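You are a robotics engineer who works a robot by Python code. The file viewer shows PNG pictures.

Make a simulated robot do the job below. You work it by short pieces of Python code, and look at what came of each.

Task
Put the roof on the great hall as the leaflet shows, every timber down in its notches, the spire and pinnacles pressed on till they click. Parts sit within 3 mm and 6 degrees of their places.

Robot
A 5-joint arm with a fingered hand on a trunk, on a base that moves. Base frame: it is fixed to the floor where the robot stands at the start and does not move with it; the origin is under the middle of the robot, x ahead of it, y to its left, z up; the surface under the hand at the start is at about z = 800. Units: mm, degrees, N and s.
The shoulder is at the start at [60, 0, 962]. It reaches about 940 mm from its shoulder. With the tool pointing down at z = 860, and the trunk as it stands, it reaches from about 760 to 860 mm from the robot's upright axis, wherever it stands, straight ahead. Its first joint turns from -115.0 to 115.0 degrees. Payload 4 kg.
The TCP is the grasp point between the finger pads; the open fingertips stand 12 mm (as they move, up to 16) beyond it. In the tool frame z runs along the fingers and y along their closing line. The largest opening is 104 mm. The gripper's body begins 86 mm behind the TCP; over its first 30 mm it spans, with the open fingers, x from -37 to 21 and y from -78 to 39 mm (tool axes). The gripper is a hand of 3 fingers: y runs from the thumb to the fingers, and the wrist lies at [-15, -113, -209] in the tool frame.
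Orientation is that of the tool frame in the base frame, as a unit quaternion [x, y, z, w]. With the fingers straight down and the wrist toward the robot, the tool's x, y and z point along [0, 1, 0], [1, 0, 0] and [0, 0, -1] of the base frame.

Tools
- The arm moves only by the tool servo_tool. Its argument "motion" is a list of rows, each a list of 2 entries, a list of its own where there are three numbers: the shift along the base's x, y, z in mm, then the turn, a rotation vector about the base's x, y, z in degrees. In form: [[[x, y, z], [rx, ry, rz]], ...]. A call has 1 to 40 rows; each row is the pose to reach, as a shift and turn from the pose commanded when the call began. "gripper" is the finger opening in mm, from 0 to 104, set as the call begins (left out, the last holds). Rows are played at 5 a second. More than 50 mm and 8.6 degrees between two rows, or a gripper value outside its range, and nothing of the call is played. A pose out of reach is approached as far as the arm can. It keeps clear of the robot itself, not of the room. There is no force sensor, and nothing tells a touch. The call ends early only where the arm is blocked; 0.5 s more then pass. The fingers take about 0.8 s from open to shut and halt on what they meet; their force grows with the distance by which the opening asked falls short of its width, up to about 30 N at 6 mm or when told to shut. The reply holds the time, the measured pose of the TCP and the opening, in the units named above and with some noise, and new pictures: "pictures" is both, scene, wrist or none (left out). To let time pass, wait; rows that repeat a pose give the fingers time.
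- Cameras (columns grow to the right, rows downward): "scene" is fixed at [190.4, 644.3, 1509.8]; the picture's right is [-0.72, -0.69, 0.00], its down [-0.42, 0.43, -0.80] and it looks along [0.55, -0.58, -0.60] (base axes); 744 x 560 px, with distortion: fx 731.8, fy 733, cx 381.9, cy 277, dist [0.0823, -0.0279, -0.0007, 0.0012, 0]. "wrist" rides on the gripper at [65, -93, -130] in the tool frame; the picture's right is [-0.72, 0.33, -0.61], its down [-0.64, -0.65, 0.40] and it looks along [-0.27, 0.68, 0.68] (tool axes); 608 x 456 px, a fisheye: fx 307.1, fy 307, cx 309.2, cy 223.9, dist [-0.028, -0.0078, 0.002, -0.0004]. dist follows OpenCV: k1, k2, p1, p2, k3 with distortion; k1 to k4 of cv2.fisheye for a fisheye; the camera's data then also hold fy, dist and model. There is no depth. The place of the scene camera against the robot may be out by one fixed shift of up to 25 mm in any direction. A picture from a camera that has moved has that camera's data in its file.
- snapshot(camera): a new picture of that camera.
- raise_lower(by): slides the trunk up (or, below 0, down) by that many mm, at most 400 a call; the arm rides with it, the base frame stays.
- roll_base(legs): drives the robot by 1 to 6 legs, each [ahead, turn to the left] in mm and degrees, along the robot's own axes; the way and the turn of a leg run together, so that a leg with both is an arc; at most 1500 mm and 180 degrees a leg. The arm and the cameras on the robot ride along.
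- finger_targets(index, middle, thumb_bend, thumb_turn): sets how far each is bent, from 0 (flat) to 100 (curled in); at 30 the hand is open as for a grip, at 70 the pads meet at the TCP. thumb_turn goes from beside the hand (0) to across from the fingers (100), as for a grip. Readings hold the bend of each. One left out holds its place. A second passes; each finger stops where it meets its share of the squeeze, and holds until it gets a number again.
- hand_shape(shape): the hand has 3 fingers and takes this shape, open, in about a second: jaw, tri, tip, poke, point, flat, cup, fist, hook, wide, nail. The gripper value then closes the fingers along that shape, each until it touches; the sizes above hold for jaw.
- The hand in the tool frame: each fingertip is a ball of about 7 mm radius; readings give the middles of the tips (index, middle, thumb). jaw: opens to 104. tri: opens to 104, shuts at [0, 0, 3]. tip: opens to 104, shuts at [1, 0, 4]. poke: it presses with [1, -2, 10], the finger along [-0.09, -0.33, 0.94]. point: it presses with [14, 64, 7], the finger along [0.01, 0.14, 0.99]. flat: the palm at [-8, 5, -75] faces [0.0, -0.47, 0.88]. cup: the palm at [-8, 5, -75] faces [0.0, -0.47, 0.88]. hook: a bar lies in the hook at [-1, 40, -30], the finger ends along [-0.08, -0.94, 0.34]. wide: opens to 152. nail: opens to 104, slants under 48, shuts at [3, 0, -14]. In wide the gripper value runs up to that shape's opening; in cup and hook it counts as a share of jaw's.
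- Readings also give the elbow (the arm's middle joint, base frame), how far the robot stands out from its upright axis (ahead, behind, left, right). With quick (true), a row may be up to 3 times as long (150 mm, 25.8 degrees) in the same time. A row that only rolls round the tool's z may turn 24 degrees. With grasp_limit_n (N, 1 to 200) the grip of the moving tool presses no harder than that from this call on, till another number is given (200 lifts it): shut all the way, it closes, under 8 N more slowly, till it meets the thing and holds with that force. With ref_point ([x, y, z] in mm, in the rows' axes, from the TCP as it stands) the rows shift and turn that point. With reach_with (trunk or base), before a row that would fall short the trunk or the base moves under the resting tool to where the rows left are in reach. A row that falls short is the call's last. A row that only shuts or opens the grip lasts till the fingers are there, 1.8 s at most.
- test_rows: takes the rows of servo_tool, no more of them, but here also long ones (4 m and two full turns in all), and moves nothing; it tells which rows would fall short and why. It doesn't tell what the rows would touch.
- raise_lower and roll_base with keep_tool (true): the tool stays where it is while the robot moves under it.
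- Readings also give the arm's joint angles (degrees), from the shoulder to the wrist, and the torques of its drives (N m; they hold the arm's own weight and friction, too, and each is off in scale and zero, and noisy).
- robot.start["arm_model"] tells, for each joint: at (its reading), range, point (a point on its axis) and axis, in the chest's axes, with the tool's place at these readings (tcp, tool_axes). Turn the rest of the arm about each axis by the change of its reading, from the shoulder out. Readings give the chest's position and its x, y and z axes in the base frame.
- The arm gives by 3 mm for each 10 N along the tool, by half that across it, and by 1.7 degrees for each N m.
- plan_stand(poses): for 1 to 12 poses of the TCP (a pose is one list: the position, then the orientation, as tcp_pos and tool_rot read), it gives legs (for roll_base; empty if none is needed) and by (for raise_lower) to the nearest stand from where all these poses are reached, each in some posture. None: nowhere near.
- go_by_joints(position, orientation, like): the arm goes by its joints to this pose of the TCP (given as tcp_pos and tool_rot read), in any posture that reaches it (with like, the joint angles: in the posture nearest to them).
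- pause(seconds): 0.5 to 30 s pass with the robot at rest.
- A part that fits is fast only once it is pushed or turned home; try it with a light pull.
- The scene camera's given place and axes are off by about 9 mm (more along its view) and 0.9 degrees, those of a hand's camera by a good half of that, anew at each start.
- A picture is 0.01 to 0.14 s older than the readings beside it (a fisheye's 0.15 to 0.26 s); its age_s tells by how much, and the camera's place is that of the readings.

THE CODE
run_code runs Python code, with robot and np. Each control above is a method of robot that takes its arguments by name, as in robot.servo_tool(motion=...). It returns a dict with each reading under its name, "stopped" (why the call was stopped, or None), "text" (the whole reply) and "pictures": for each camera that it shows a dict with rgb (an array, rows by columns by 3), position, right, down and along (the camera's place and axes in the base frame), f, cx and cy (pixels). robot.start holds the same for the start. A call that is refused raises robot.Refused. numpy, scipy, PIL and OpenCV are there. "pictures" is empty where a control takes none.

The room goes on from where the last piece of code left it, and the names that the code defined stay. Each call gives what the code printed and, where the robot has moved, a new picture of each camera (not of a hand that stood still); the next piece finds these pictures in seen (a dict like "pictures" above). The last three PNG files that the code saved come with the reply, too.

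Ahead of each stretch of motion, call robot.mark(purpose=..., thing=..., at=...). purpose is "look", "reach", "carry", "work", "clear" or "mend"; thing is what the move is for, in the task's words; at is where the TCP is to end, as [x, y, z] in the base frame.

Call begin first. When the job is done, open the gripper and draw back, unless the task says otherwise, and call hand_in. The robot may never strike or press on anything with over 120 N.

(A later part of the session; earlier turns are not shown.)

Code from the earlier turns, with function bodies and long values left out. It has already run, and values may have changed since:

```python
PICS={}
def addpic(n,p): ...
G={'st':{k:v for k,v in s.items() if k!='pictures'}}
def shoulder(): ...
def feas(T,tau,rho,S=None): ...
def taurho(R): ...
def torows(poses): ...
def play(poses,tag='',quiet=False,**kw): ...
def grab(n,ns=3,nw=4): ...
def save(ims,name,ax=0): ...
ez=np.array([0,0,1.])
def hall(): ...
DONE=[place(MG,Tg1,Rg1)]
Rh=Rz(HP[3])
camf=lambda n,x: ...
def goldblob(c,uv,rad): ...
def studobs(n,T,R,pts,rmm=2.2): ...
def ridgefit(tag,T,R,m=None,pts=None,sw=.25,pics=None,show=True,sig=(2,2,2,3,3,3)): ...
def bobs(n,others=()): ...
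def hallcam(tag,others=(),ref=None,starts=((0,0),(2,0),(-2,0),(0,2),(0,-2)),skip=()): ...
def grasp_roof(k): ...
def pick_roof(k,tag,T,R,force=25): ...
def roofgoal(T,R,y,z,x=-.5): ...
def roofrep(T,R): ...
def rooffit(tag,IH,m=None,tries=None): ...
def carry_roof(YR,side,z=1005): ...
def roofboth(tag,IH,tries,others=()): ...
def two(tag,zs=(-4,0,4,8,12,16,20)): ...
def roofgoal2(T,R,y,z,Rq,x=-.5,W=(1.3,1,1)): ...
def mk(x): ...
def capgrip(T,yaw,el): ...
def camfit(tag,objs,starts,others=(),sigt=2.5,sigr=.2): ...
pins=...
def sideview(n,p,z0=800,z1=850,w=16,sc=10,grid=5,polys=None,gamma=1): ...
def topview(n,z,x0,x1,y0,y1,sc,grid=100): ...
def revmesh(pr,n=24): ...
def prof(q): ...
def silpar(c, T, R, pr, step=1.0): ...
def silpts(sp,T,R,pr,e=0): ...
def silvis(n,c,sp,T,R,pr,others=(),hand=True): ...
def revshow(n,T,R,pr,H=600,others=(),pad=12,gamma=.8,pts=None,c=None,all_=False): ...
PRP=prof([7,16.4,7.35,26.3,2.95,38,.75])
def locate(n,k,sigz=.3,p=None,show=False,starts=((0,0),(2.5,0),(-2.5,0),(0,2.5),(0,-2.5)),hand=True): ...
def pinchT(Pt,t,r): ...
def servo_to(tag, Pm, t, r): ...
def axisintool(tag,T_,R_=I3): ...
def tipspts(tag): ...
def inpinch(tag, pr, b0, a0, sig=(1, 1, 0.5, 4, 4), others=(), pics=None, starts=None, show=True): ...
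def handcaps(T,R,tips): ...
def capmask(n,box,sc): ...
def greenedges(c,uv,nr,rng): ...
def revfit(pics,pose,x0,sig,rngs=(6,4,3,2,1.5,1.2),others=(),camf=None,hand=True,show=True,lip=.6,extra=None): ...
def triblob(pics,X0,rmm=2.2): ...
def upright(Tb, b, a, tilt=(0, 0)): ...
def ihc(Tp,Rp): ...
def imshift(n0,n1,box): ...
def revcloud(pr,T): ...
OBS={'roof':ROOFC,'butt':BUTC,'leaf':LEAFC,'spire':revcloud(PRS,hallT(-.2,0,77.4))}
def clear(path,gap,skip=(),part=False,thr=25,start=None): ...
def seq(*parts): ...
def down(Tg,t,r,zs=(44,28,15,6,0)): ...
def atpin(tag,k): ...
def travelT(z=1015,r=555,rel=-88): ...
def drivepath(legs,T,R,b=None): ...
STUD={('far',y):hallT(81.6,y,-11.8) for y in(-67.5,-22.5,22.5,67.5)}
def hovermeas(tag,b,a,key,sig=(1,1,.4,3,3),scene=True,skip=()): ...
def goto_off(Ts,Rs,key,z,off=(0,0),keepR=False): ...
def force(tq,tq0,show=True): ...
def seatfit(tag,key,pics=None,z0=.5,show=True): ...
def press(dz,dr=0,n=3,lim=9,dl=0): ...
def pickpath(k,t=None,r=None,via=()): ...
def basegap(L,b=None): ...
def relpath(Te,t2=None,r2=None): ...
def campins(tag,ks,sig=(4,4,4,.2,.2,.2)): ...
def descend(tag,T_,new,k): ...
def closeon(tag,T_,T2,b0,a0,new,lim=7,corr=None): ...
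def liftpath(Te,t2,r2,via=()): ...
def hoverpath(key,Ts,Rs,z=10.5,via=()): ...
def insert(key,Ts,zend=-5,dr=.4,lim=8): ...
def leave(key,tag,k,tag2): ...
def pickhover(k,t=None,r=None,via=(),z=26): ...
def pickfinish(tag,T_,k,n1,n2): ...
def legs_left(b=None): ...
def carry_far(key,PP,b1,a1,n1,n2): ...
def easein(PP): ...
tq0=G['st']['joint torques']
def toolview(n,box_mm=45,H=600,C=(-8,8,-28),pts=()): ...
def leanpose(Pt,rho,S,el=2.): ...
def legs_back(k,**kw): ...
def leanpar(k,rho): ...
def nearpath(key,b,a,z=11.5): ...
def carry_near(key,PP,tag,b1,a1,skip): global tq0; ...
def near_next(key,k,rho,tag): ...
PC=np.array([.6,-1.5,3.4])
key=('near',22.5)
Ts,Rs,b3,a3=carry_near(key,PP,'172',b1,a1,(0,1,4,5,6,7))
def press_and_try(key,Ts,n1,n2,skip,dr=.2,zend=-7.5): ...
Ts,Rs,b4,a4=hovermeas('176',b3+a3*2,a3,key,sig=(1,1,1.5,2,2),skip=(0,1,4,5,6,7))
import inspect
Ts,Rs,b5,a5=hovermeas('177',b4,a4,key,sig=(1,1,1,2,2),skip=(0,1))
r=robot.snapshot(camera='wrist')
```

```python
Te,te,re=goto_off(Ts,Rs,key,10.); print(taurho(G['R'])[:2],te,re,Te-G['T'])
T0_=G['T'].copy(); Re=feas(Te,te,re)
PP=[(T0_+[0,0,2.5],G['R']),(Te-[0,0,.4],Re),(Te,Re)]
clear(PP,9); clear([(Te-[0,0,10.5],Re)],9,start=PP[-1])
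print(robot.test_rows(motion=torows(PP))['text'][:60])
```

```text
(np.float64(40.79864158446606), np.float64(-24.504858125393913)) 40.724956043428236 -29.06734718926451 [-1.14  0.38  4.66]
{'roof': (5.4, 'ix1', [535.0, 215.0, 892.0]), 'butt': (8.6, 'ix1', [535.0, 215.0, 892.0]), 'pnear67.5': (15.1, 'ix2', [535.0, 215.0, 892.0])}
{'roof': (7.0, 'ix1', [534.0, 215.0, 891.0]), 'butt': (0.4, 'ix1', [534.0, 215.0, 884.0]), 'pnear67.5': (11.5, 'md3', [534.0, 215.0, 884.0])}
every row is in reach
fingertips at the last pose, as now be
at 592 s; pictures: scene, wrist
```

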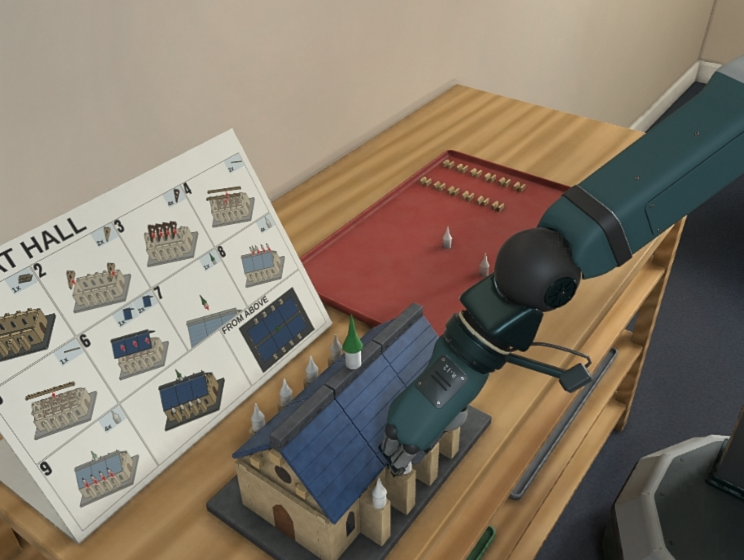

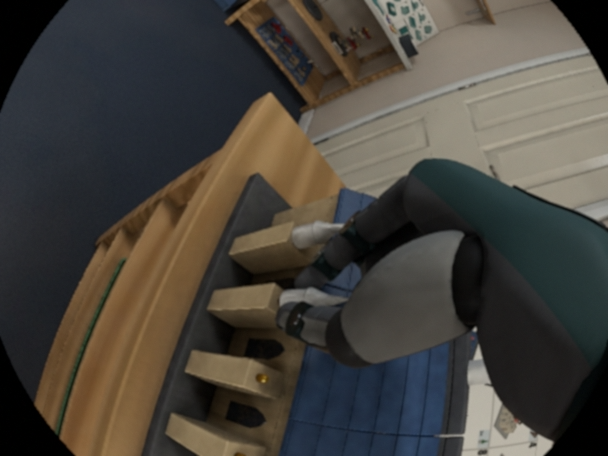

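```python
bc,ac=ihc(Ts,Rs); te,re=40.8,-26.5; Tb=STUD[key]+Rh@[0,0,10.]; Te=G['T'].copy()
for i in range(3): Re=feas(Te,te,re); Te=Tb-Re@bc
T0_=G['T'].copy(); PP=[(T0_+[0,0,2.5],G['R']),(Te-[0,0,.3],Re),(Te,Re)]; print(Te-T0_)
robot.mark(purpose='mend',thing='pinnacle',at=Te.tolist())
play(PP,gripper=0,grasp_limit_n=8); grab('178'); force(G['st']['joint torques'],tq0); tqU=G['st']['joint torques']; print(G['st']['fingertips'],G['st']['finger_gap'],tqU)
Ts,Rs,b5,a5=hovermeas('178',b5,a5,key,sig=(1,1,1,2,2),skip=(0,1))
```

```text
[-0.84  0.35  4.73]
t=593.2 stop=None T=[498.2 288.7 894. ] Tt=[533.53 216.55 894.  ] dT=[-0.47  1.1  -0.29] dR=[ 0.13  0.05 -0.08] fk-dT=[-0.78  0.25  1.71] fk-dR=[ 0.07 -0.06  0.14] gap=9.7 base=[ 161.76 -479.38   89.64]
  q=[29.7, 49.2, 0.0, 69.3, 0.0, 20.5, -26.4] tq=[0.54, -25.61, -0.44, -10.74, 0.06, -0.7, 0.02] tips=[[0.6, 11.6, 3.1], [-8.1, -3.2, -57.6], [-0.8, -10.4, 2.5]]
force on hand: up -0.6  outward 1.1  left 0.0 res [-0.36  0.66 -0.05]
[[0.6, 11.6, 3.1], [-8.1, -3.2, -57.6], [-0.8, -10.4, 2.5]] 9.7 [0.54, -25.61, -0.44, -10.74, 0.06, -0.7, 0.02]
hall score 0.75 studs 1 cam err [ 0.57  1.69 -2.  ] [ 0.01 -0.19 -0.04] tool-cmd [ 0.61 -0.34 -0.92]
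score 0.82 base [501.8  287.86 880.48] tilt (table) [-0.   -0.55]
axis at pinch [-2.14  1.94] grip height 10.1 up in tool [-0.29  0.01 -0.95] base [ 1.44  0.38 13.05]
  W only: off stud [ 0.14 -0.4   8.07]
score 0.81 base [501.94 287.97 880.46] tilt (table) [-0.57 -0.86]
axis at pinch [-2.2   1.98] grip height 10.13 up in tool [-0.29 -0.   -0.96] base [ 1.31  0.48 13.11]
  both: off stud [ 0.3  -0.32  8.06]
[(1, [-3.82, 0.37]), (2, [0.04, -0.41])]
at 593 s; pictures: scene, wrist, a.png
```

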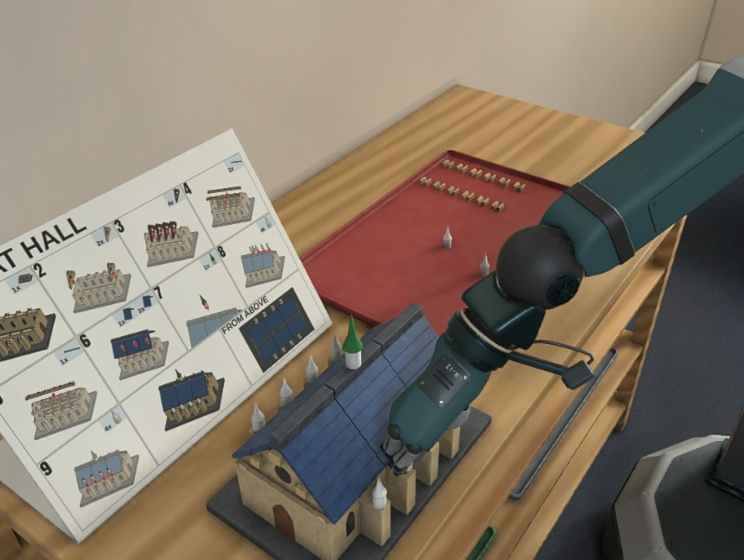

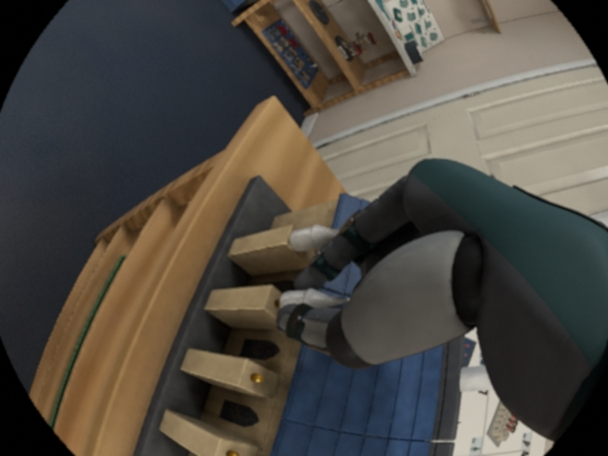

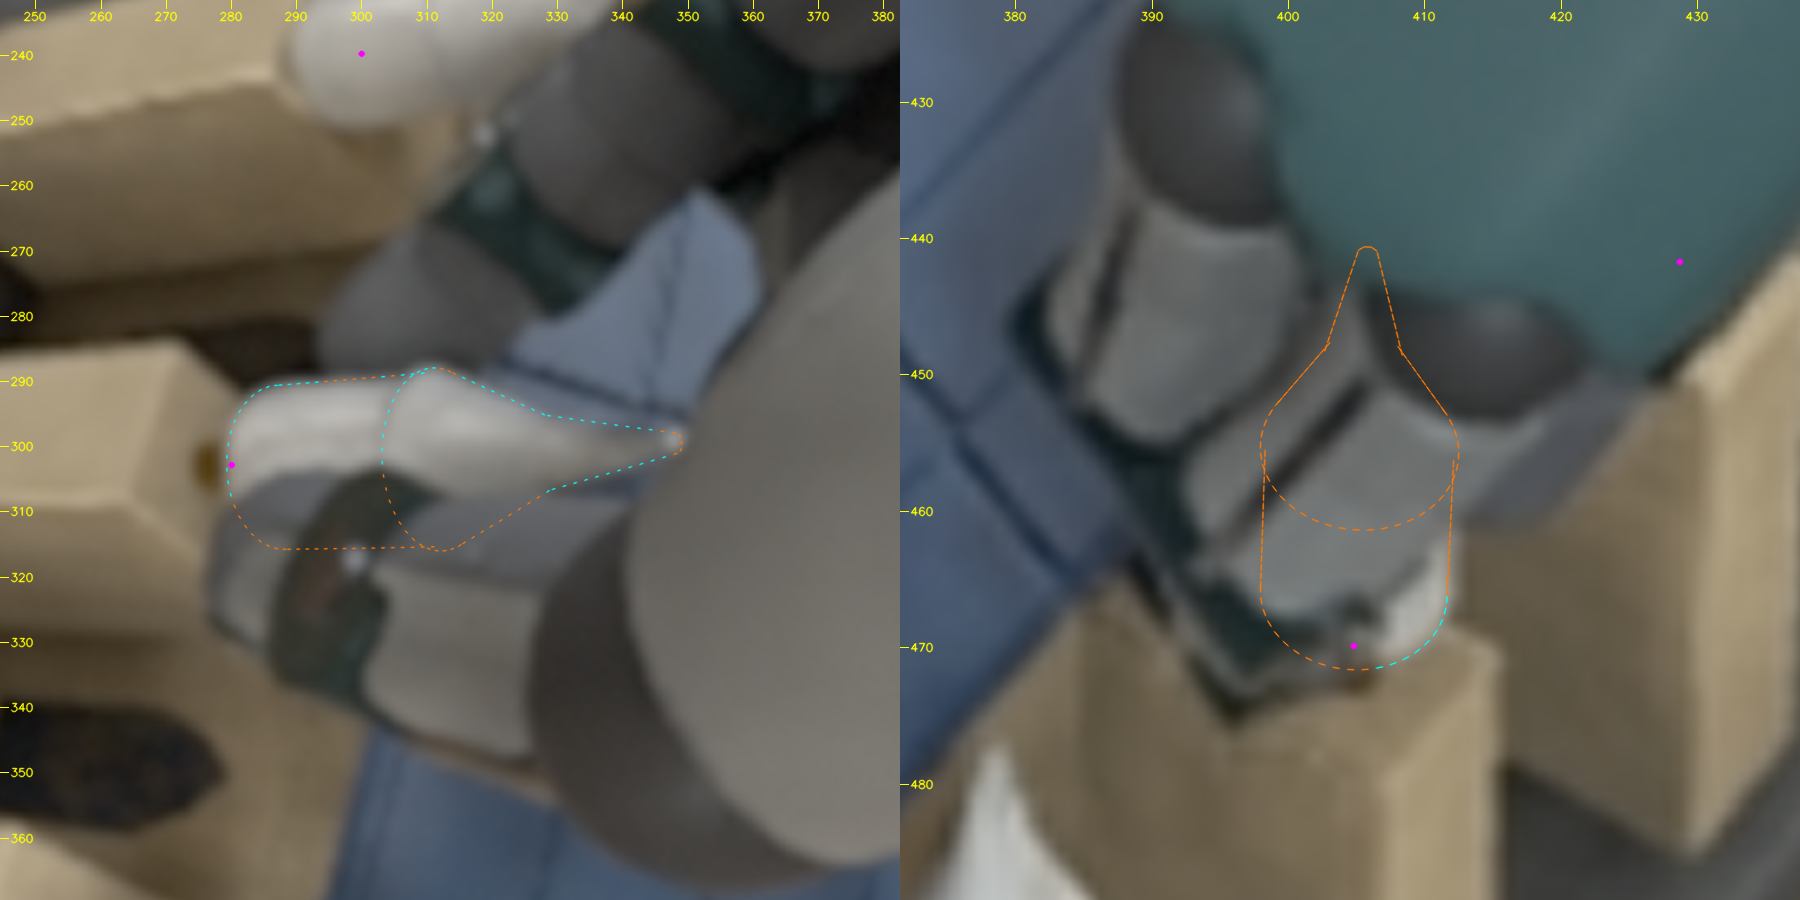

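```python
t,r,_=taurho(G['R']); T0_=G['T'].copy(); off=Ts-STUD[key]; d=np.r_[(T0_-shoulder())[:2],0]; d/=np.linalg.norm(d); z0=off[2]; lat=-np.r_[off[:2],0]*.8
zs=[5.5,2.5,-1,-4.3,-6.6]; ps=[T0_+lat+d*.2*np.clip((8-z)/6,0,1)+ez*(z-z0) for z in zs]; print(ps[-1])
robot.mark(purpose='work',thing='pinnacle',at=(T0_+lat-ez*z0).tolist())
play([(p,feas(p,t,r)) for p in ps],gripper=0,grasp_limit_n=10); f=force(G['st']['joint torques'],tq0)
grab('179'); hallcam('179',skip=(0,1)); o=seatfit('179',key); print(G['st']['fingertips'])
Ts,Rs,b6,a6=inpinch('179',PRP,b5,a5,sig=(1,1,2,2,2),others=[hall()]+DONE[-3:])
save([revshow('W179',STUD[key],Rh,PRP,H=800,pad=25,gamma=.7),revshow('S179',STUD[key],Rh,PRP,H=800,pad=15)],'a.png',1)
```

```text
[498.47 288.   879.63]
t=594.5 stop=None T=[499.6 289.1 884.9] Tt=[534.97 216.76 884.9 ] dT=[1.13 1.1  5.27] dR=[ 0.47 -0.07 -0.07] fk-dT=[-1.15 -1.28 -1.47] fk-dR=[-0.09  0.06  0.02] gap=9.6 base=[ 162.26 -481.57   89.65]
  q=[29.7, 50.3, 0.0, 69.5, 0.0, 19.1, -26.3] tq=[0.63, -18.75, -0.31, -5.24, 0.04, 0.16, 0.04] tips=[[0.6, 11.6, 3.1], [-8.1, -3.2, -57.6], [-0.8, -10.4, 2.5]]
force on hand: up 9.6  outward 0.4  left 0.2 res [ 0.18 -0.35  0.02]
hall score 0.76 studs 1 cam err [ 1.07 -0.29 -0.5 ] [ 0.14 -0.07 -0.02] tool-cmd [ 0.68 -0.1   3.77]
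['W179'] [-0.01  0.05  0.25  0.49 -0.01] 0.85
['S179'] no fit
['W179', 'S179'] [-0.01  0.05  0.25  0.48 -0.02] 0.85
[[0.6, 11.6, 3.1], [-8.1, -3.2, -57.6], [-0.8, -10.4, 2.5]]
score 0.86 base [501.86 288.71 872.29] tilt (table) [-0.39 -1.07]
axis at pinch [-2.33  2.05] grip height 8.38 up in tool [-0.29  0.   -0.96] base [ 0.7   0.54 11.42]
at 595 s; pictures: scene, wrist, a.png
```

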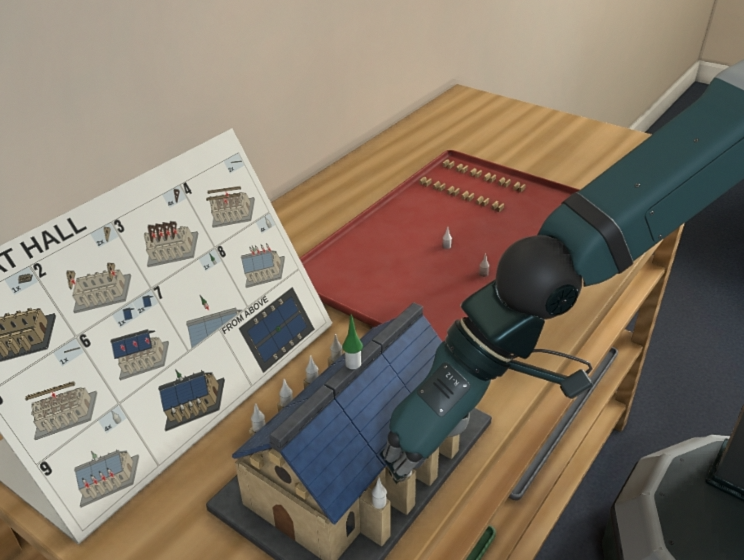

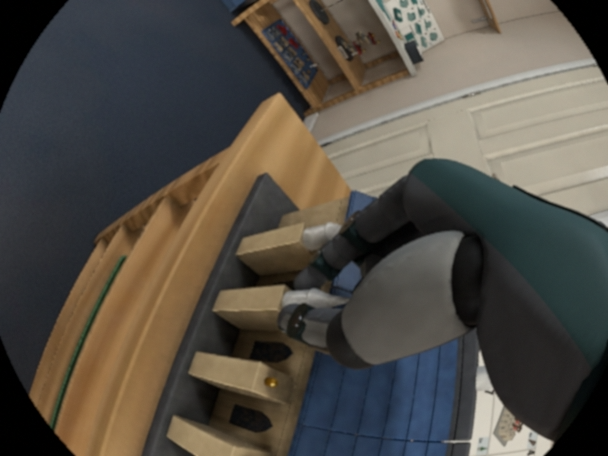

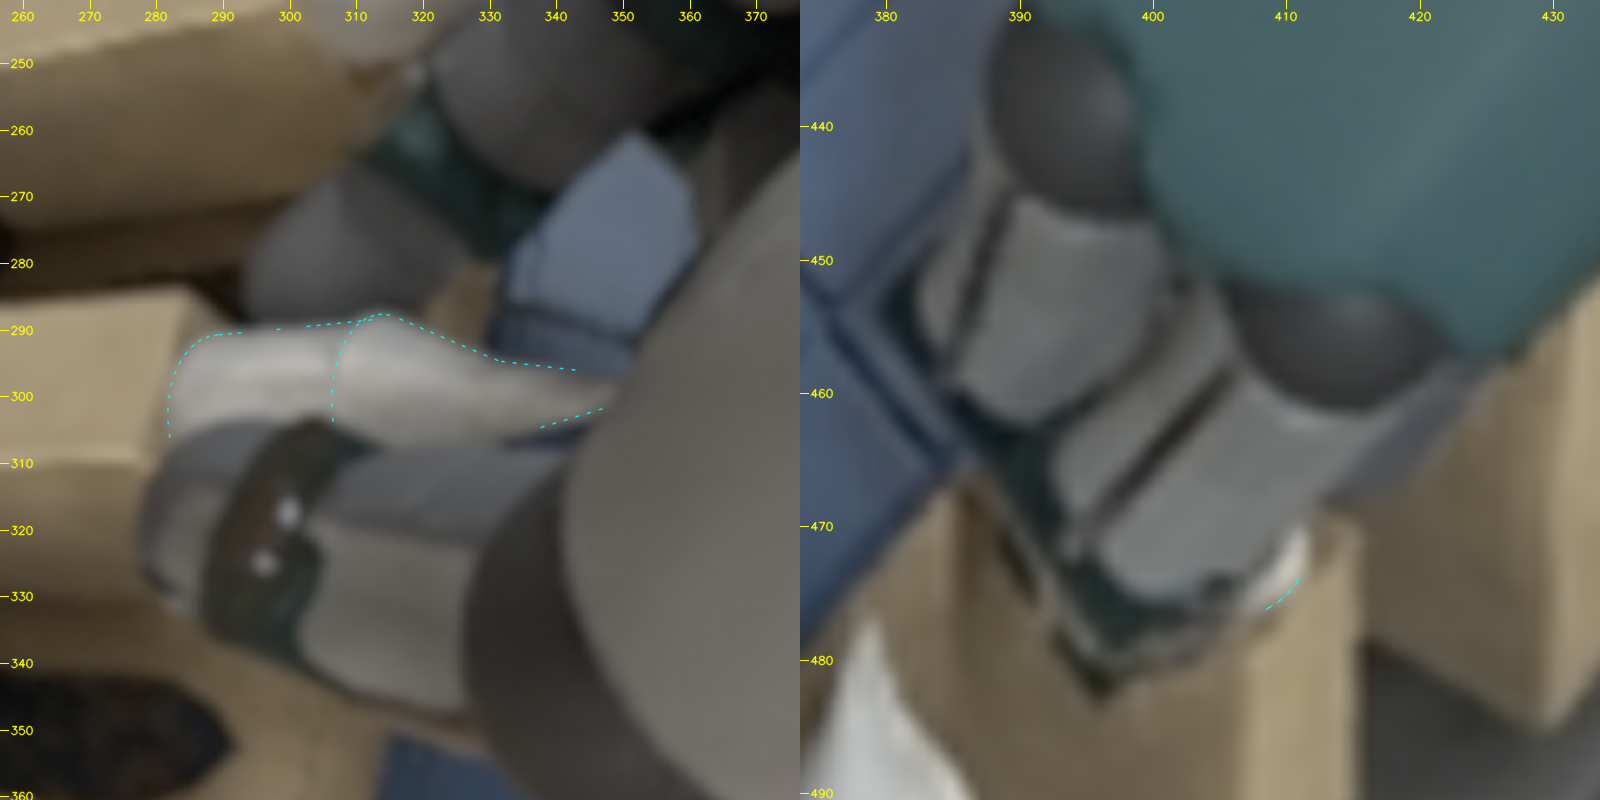

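```python
f=press(-8.1,0,n=3,lim=10); grab('180'); hallcam('180',skip=(0,1)); o2=seatfit('180',key,pics=[['W180']]); print(G['T'])
save([revshow('W179',STUD[key],Rh,PRP,H=700,pad=25,gamma=.7),revshow('W180',STUD[key],Rh,PRP,H=700,pad=25,gamma=.7)],'a.png',1)
```

```text
t=595.6 stop=None T=[499.2 287.9 885.2] Tt=[534.41 215.62 885.2 ] dT=[ 0.73 -0.1  -2.53] dR=[-0.    0.16 -0.14] fk-dT=[1.01 1.2  0.3 ] fk-dR=[ 0.03 -0.02 -0.04] gap=9.2 base=[ 164.69 -479.39   89.64]
  q=[29.7, 50.0, 0.0, 69.4, 0.0, 19.8, -26.3] tq=[0.14, -28.31, -0.32, -12.19, 0.03, -0.96, 0.03] tips=[[0.6, 11.6, 3.1], [-8.1, -3.2, -57.6], [1.2, -11.1, 3.2]]
force on hand: up -4.4  outward 1.9  left -0.5 res [-0.33  0.63 -0.04]
hall score 0.76 studs 1 cam err [ 0.76  0.2  -1.24] [ 0.25 -0.11  0.03] tool-cmd [ 0.85 -0.12 -3.12]
['W180'] [-0.06  0.08  0.19  0.54  0.3 ] 0.85
[498.47 288.   887.73]
at 596 s; pictures: scene, wrist, a.png
```

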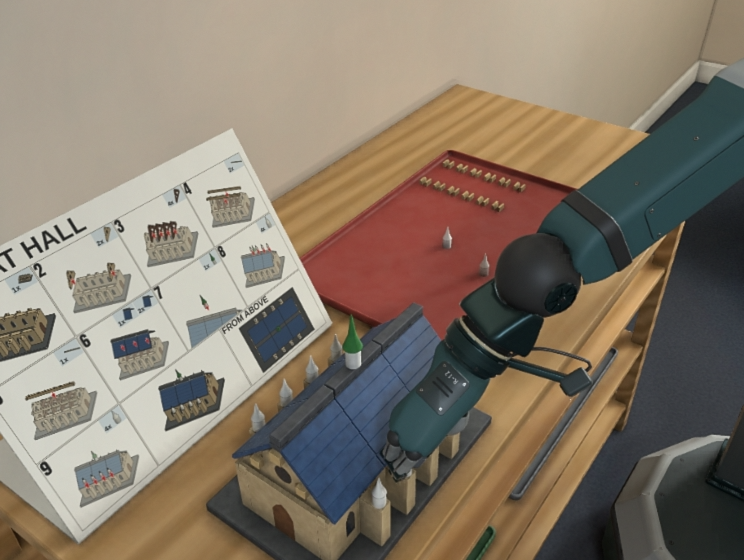

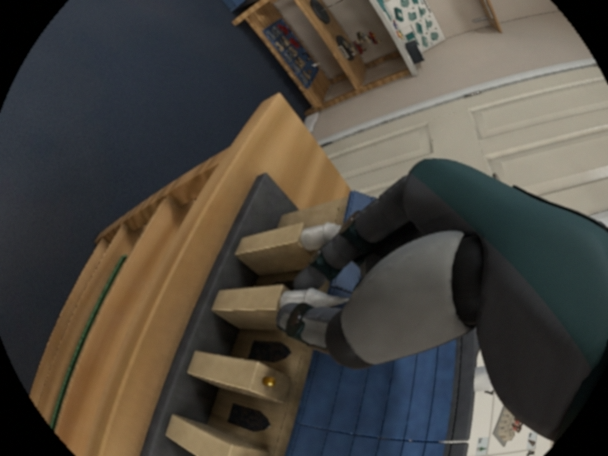

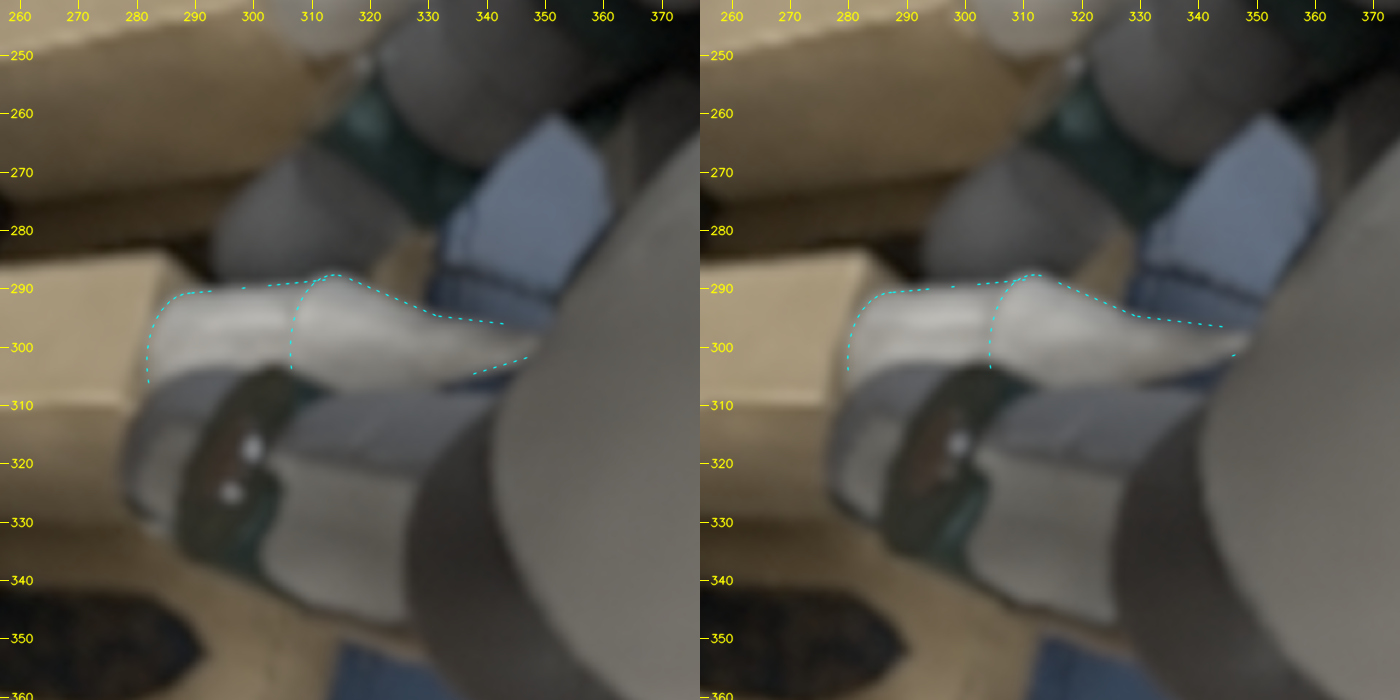

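```python
print(pins, [k for k in OBS], len(DONE))
T_,T2,b0,a0=near_next(key,'C',-28,'181')
```

```text
{'A': array([611.69,   0.66]), 'B': array([ 656.43, -110.01]), 'C': array([ 699.75, -108.28]), 'D': array([ 789.05, -125.66]), 'E': array([809.36, -83.73]), 'F': array([877.93,  22.36]), 'G': array([ 764.22, -284.42]), 'H': array([ 773.27, -324.77]), 'S': array([ 720.64, -301.73])} ['roof', 'butt', 'leaf', 'spire', 'C', 'D', 'pfar-67.5', 'pfar-22.5', 'pfar22.5', 'pfar67.5', 'pnear67.5'] 12
{'roof': (6.3, 'ix1', [533.0, 216.0, 888.0]), 'butt': (6.9, 'ix1', [533.0, 216.0, 888.0]), 'pnear67.5': (9.2, 'ix2', [533.0, 216.0, 888.0]), 'pnear22.5': (1.1, 'md2', [533.0, 216.0, 888.0])}
{'roof': (41.7, 'ix1', [526.0, 213.0, 939.0]), 'pnear67.5': (31.4, 'ix1', [526.0, 213.0, 939.0]), 'pnear22.5': (22.9, 'ix1', [526.0, 209.0, 941.0]), 'C': (10.7, 'th1', [678.0, -203.0, 848.0])}
every row is in reach
fingertips at the  22
t=600.8 stop=None T=[ 700.7 -106.8  848.2] Tt=[ 679.02 -203.28  848.2 ] dT=[ 0.54  0.07 -0.26] dR=[-0.09  0.19 -0.14] fk-dT=[ 0.98  0.46 -0.14] fk-dR=[-0.03  0.02  0.12] gap=25.5 base=[ 164.43 -479.75   89.64]
  q=[66.5, 29.1, 0.0, 116.6, 0.0, -8.1, -28.0] tq=[0.17, -18.18, -0.35, -7.57, 0.03, -0.88, 0.0] tips=[[-0.5, 19.7, 4.5], [-8.1, -4.5, -47.0], [-0.5, -22.2, 2.8]]
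['S181'] [-0.03 -0.02  0.01 -0.06 -0.18] 0.78
[ 698.49 -107.75  806.17] 0.84 [ 699.24 -107.88  805.99] 0.91
axis at pinch [2.14 0.03] grip height 38.97 up in tool [-0.32  0.03 -0.95] base [15.09 -2.72 40.34]
(array([ 697.31, -107.81,  807.35]), 0.8579434781974277)
at 601 s; pictures: scene, wrist, a.png
```

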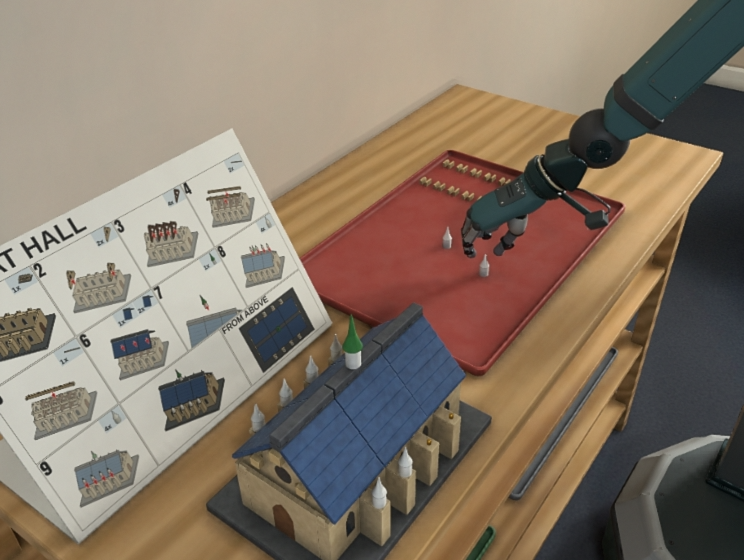

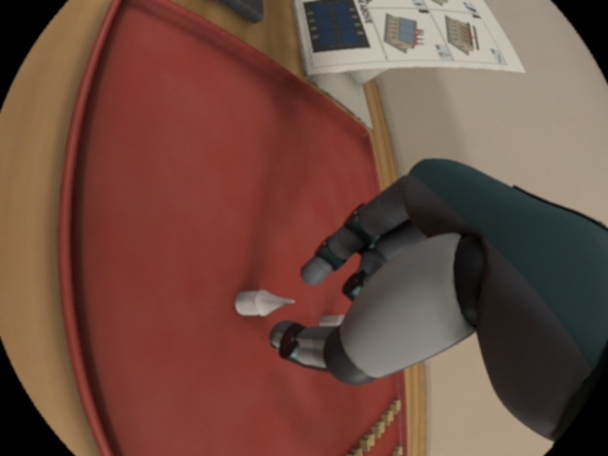

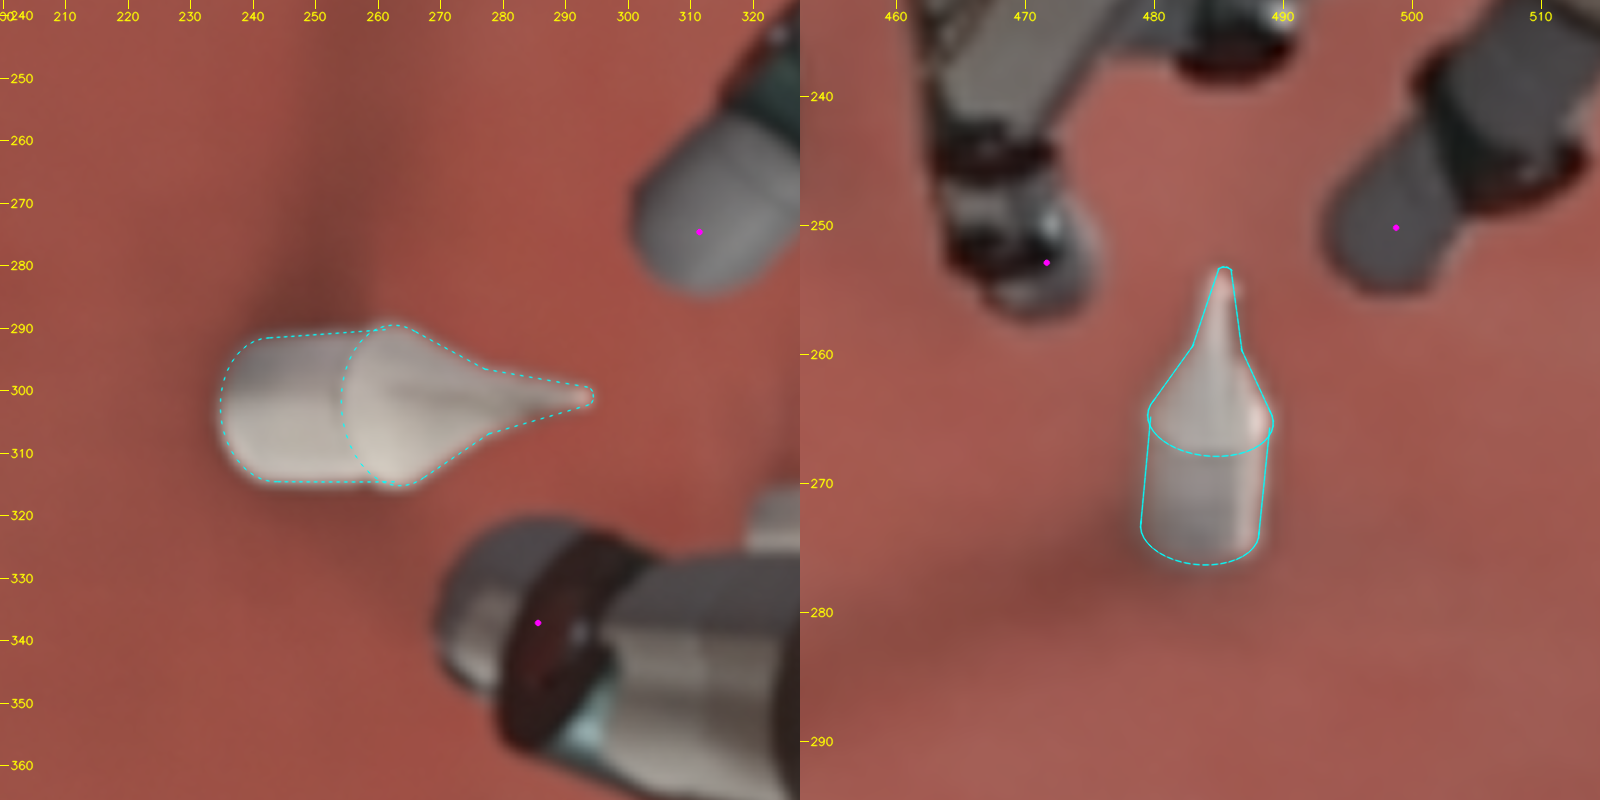

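```python
Ts,Rs,b1,a1=pickfinish('181',T_,'C','182','183'); del OBS['C']; print(G['st']['fingertips'])
key=('near',-22.5); PP=nearpath(key,b1,a1)
```

```text
shift [ -1.61   1.25 -26.  ]
t=601.9 stop=None T=[ 699.3 -105.8  823.5] Tt=[ 677.77 -202.09  823.5 ] dT=[ 0.74 -0.18  1.04] dR=[-0.02  0.18 -0.09] fk-dT=[ 0.61  0.86 -2.04] fk-dR=[-0.04  0.07 -0.02] gap=25.5 base=[ 164.54 -479.67   89.65]
  q=[66.3, 32.6, 0.0, 116.7, 0.0, -11.7, -27.9] tq=[0.72, -18.85, -0.29, -6.94, 0.0, -0.87, -0.01] tips=[[-0.5, 19.7, 4.5], [-8.1, -4.5, -47.0], [-0.5, -22.2, 2.8]]
[ 696.99 -108.12  805.89] 0.88 [ 698.91 -108.03  805.96] 0.7
axis at pinch [ 0.56 -0.68] grip height 12.39 up in tool [-0.32  0.03 -0.95] base [ 5.07 -2.57 15.15]
corr None
t=603.4 stop=None T=[ 699.3 -105.9  823.7] Tt=[ 677.76 -202.19  823.7 ] dT=[ 0.74 -0.28  1.24] dR=[-0.02  0.18 -0.09] fk-dT=[ 0.94  1.06 -1.26] fk-dR=[ 0.01 -0.02 -0.02] gap=10.3 base=[ 164.53 -479.77   89.65]
  q=[66.3, 32.5, 0.0, 116.7, 0.0, -11.7, -27.9] tq=[0.5, -18.79, -0.36, -7.25, 0.05, -0.79, 0.03] tips=[[0.6, 10.0, 3.4], [-8.0, -2.0, -52.7], [0.3, -13.1, 2.6]]
score 0.82 base [ 699.58 -107.86  806.74] tilt (table) [ 2.69 -0.76]
axis at pinch [-0.43  0.12] grip height 12.13 up in tool [-0.36  0.06 -0.93] base [ 4.49 -2.06 14.71]
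[[0.6, 10.0, 3.4], [-8.0, -2.0, -52.7], [0.3, -13.1, 2.6]]
hover [534.91 171.95 899.34] 44.65675718388365 -30.399240206317273 pinch az 82.26348230739445
{'roof': (3.7, 'part', [535.0, 172.0, 899.0]), 'pnear22.5': (16.5, 'ix2', [535.0, 172.0, 899.0]), 'butt': (8.2, 'part', [535.0, 172.0, 899.0])}
{'roof': (4.5, 'ix1', [536.0, 172.0, 890.0]), 'butt': (3.4, 'th1', [536.0, 172.0, 887.0]), 'pnear22.5': (12.9, 'ix2', [536.0, 172.0, 887.0])}
every row is in reach
fingerti 19
at 603 s; pictures: scene, wrist, a.png
```

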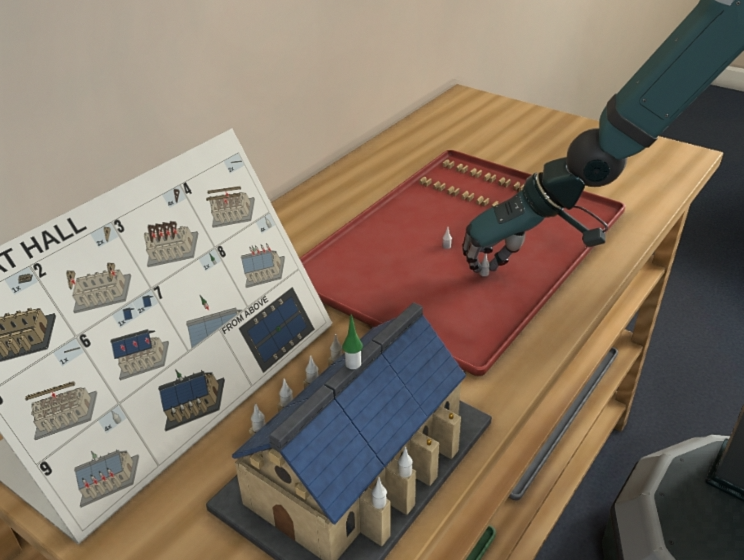

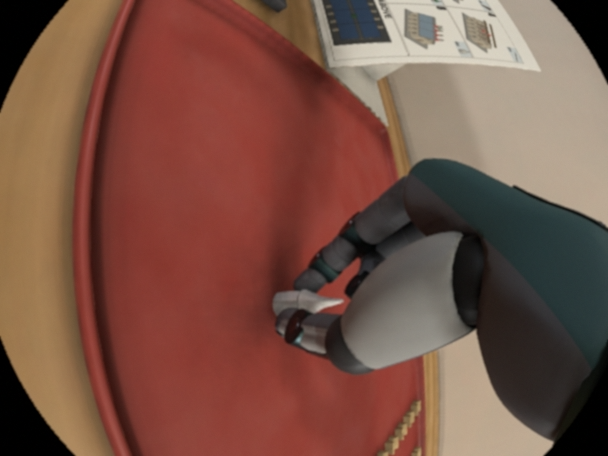

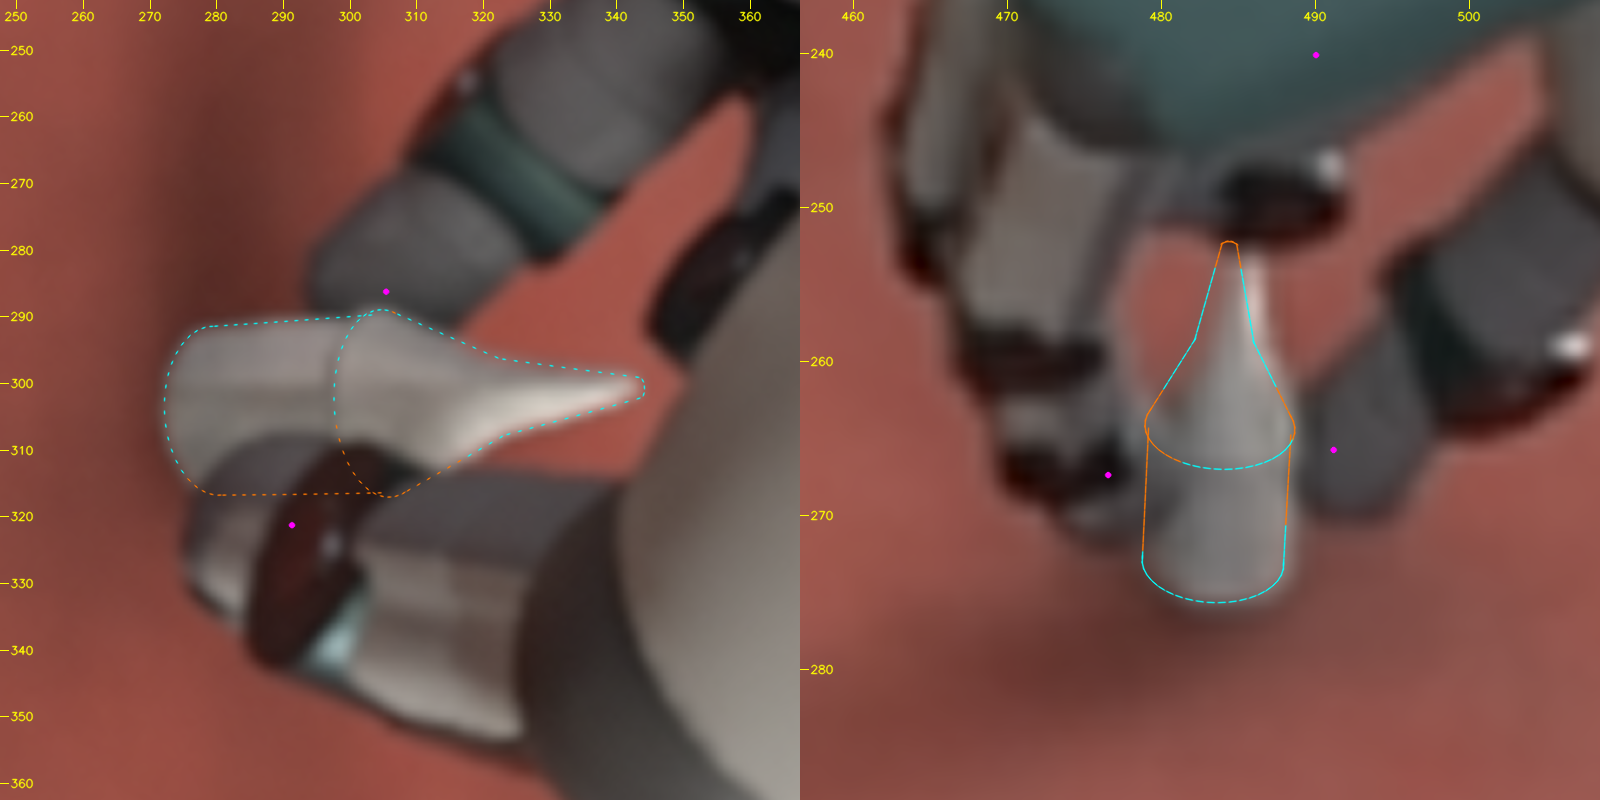

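```python
a=G['R'].T@ez; Ts,Rs,b1,a1=inpinch('183',PRP,PC-a*12.3,a,sig=(1,1,.3,1,1),pics=['W183','S183'])
save([revshow('W183',Ts,Rs,PRP,H=700,pad=25,all_=True),revshow('S183',Ts,Rs,PRP,H=700,pad=15,all_=True)],'a.png',1)
PP=nearpath(key,b1,a1)
```

```text
score 0.71 base [ 699.66 -107.87  806.93] tilt (table) [ 0.15 -0.51]
axis at pinch [-0.05 -0.18] grip height 11.79 up in tool [-0.32  0.03 -0.95] base [ 4.36 -2.01 14.55]
hover [535.47 172.28 899.14] 42.39582842141769 -28.678863458929957 pinch az 80.81379276014572
{'roof': (3.5, 'part', [535.0, 172.0, 899.0]), 'pnear22.5': (15.1, 'ix2', [535.0, 172.0, 899.0]), 'butt': (7.9, 'part', [535.0, 172.0, 899.0])}
{'roof': (3.9, 'ix1', [536.0, 172.0, 890.0]), 'butt': (3.5, 'th1', [536.0, 172.0, 887.0]), 'pnear22.5': (11.7, 'ix2', [536.0, 172.0, 887.0])}
every row is in reach
fingerti 19
at 603 s; pictures: scene, wrist, a.png
```

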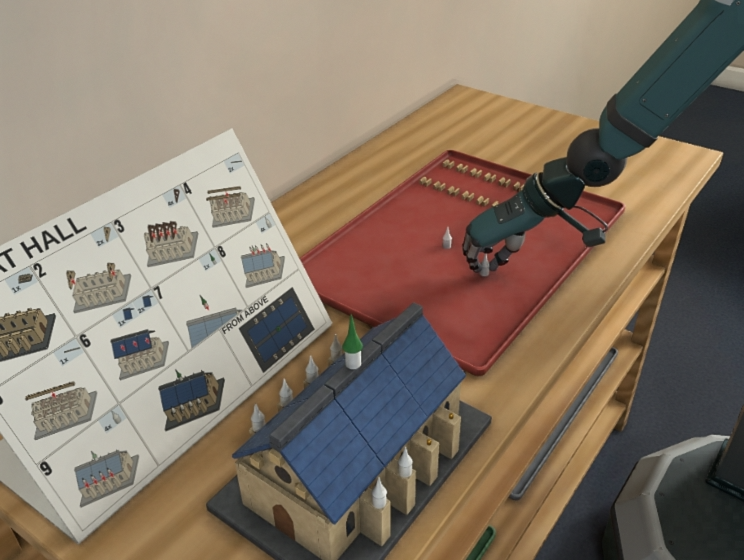

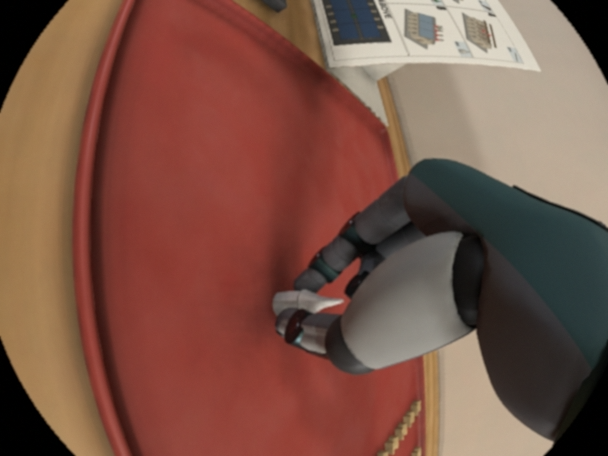

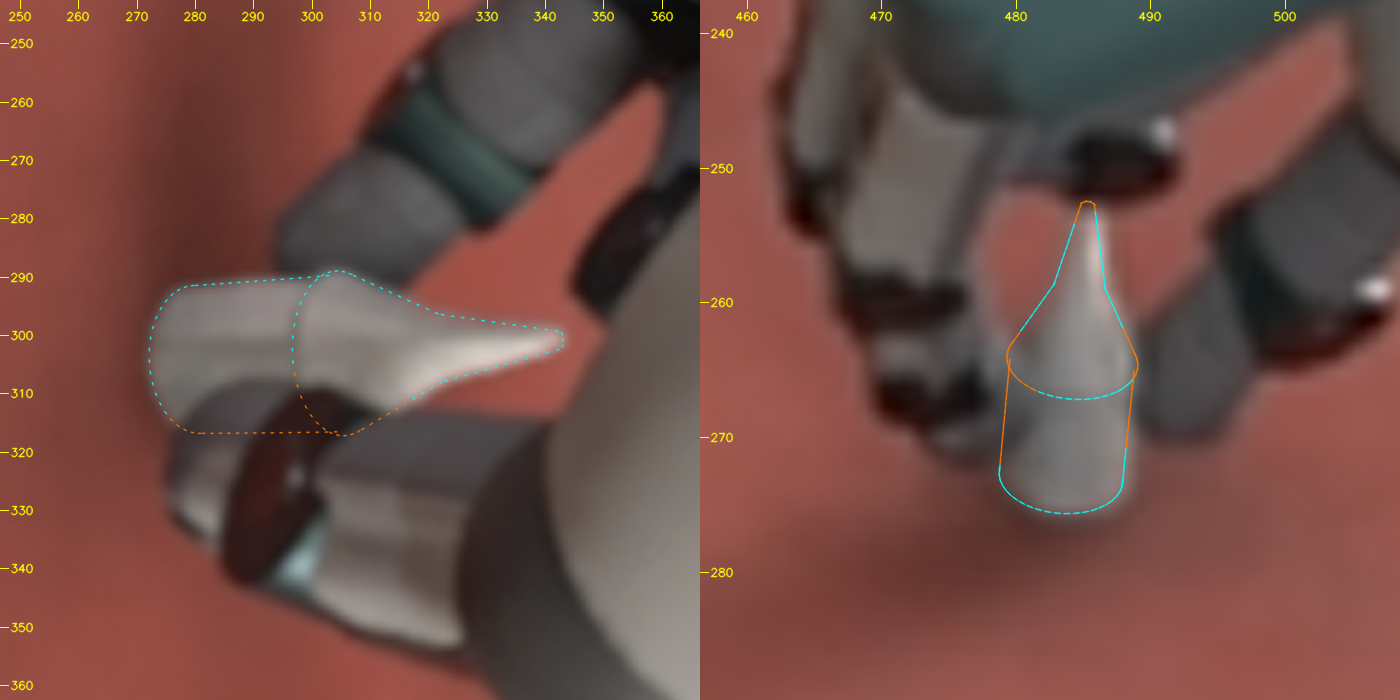

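```python
Ts,Rs,b2,a2=carry_near(key,PP,'184',b1,a1,skip=(0,1,2)); print(G['st']['fingertips'])
```

```text
t=607.5 stop=None T=[506.9 245.5 900.2] Tt=[536.13 172.56 900.2 ] dT=[0.62 0.37 1.06] dR=[-0.04 -0.1   0.17] fk-dT=[ 1.53  1.1  -0.05] fk-dR=[ 0.07 -0.07 -0.12] gap=10.0 base=[ 164.56 -479.57   89.65]
  q=[31.5, 42.1, 0.0, 82.1, 0.0, 13.3, -28.9] tq=[0.64, -23.28, -0.36, -9.8, 0.06, -0.88, -0.01] tips=[[0.6, 10.0, 3.4], [-8.4, -2.8, -59.3], [0.3, -13.1, 2.6]]
hall score 0.72 studs 1 cam err [ 0.76  0.73 -0.3 ] [ 0.03 -0.2  -0.17] tool-cmd [ 0.98 -0.35  1.87]
score 0.83 base [507.63 243.37 885.76] tilt (table) [2.48 1.03]
axis at pinch [-0.32  0.16] grip height 11.91 up in tool [-0.36  0.05 -0.93] base [ 4.61 -1.97 14.48]
  W only: off stud [-0.22 -0.27 13.36]
score 0.81 base [507.81 243.54 885.7 ] tilt (table) [1.53 0.49]
axis at pinch [-0.32  0.19] grip height 11.98 up in tool [-0.35  0.04 -0.94] base [ 4.47 -1.8  14.61]
  both: off stud [-0.02 -0.13 13.29]
[(2, [0.19, 0.18]), (3, [0.2, -0.41])]
[[0.6, 10.0, 3.4], [-8.4, -2.8, -59.3], [0.3, -13.1, 2.6]]
at 608 s; pictures: scene, wrist, a.png
```

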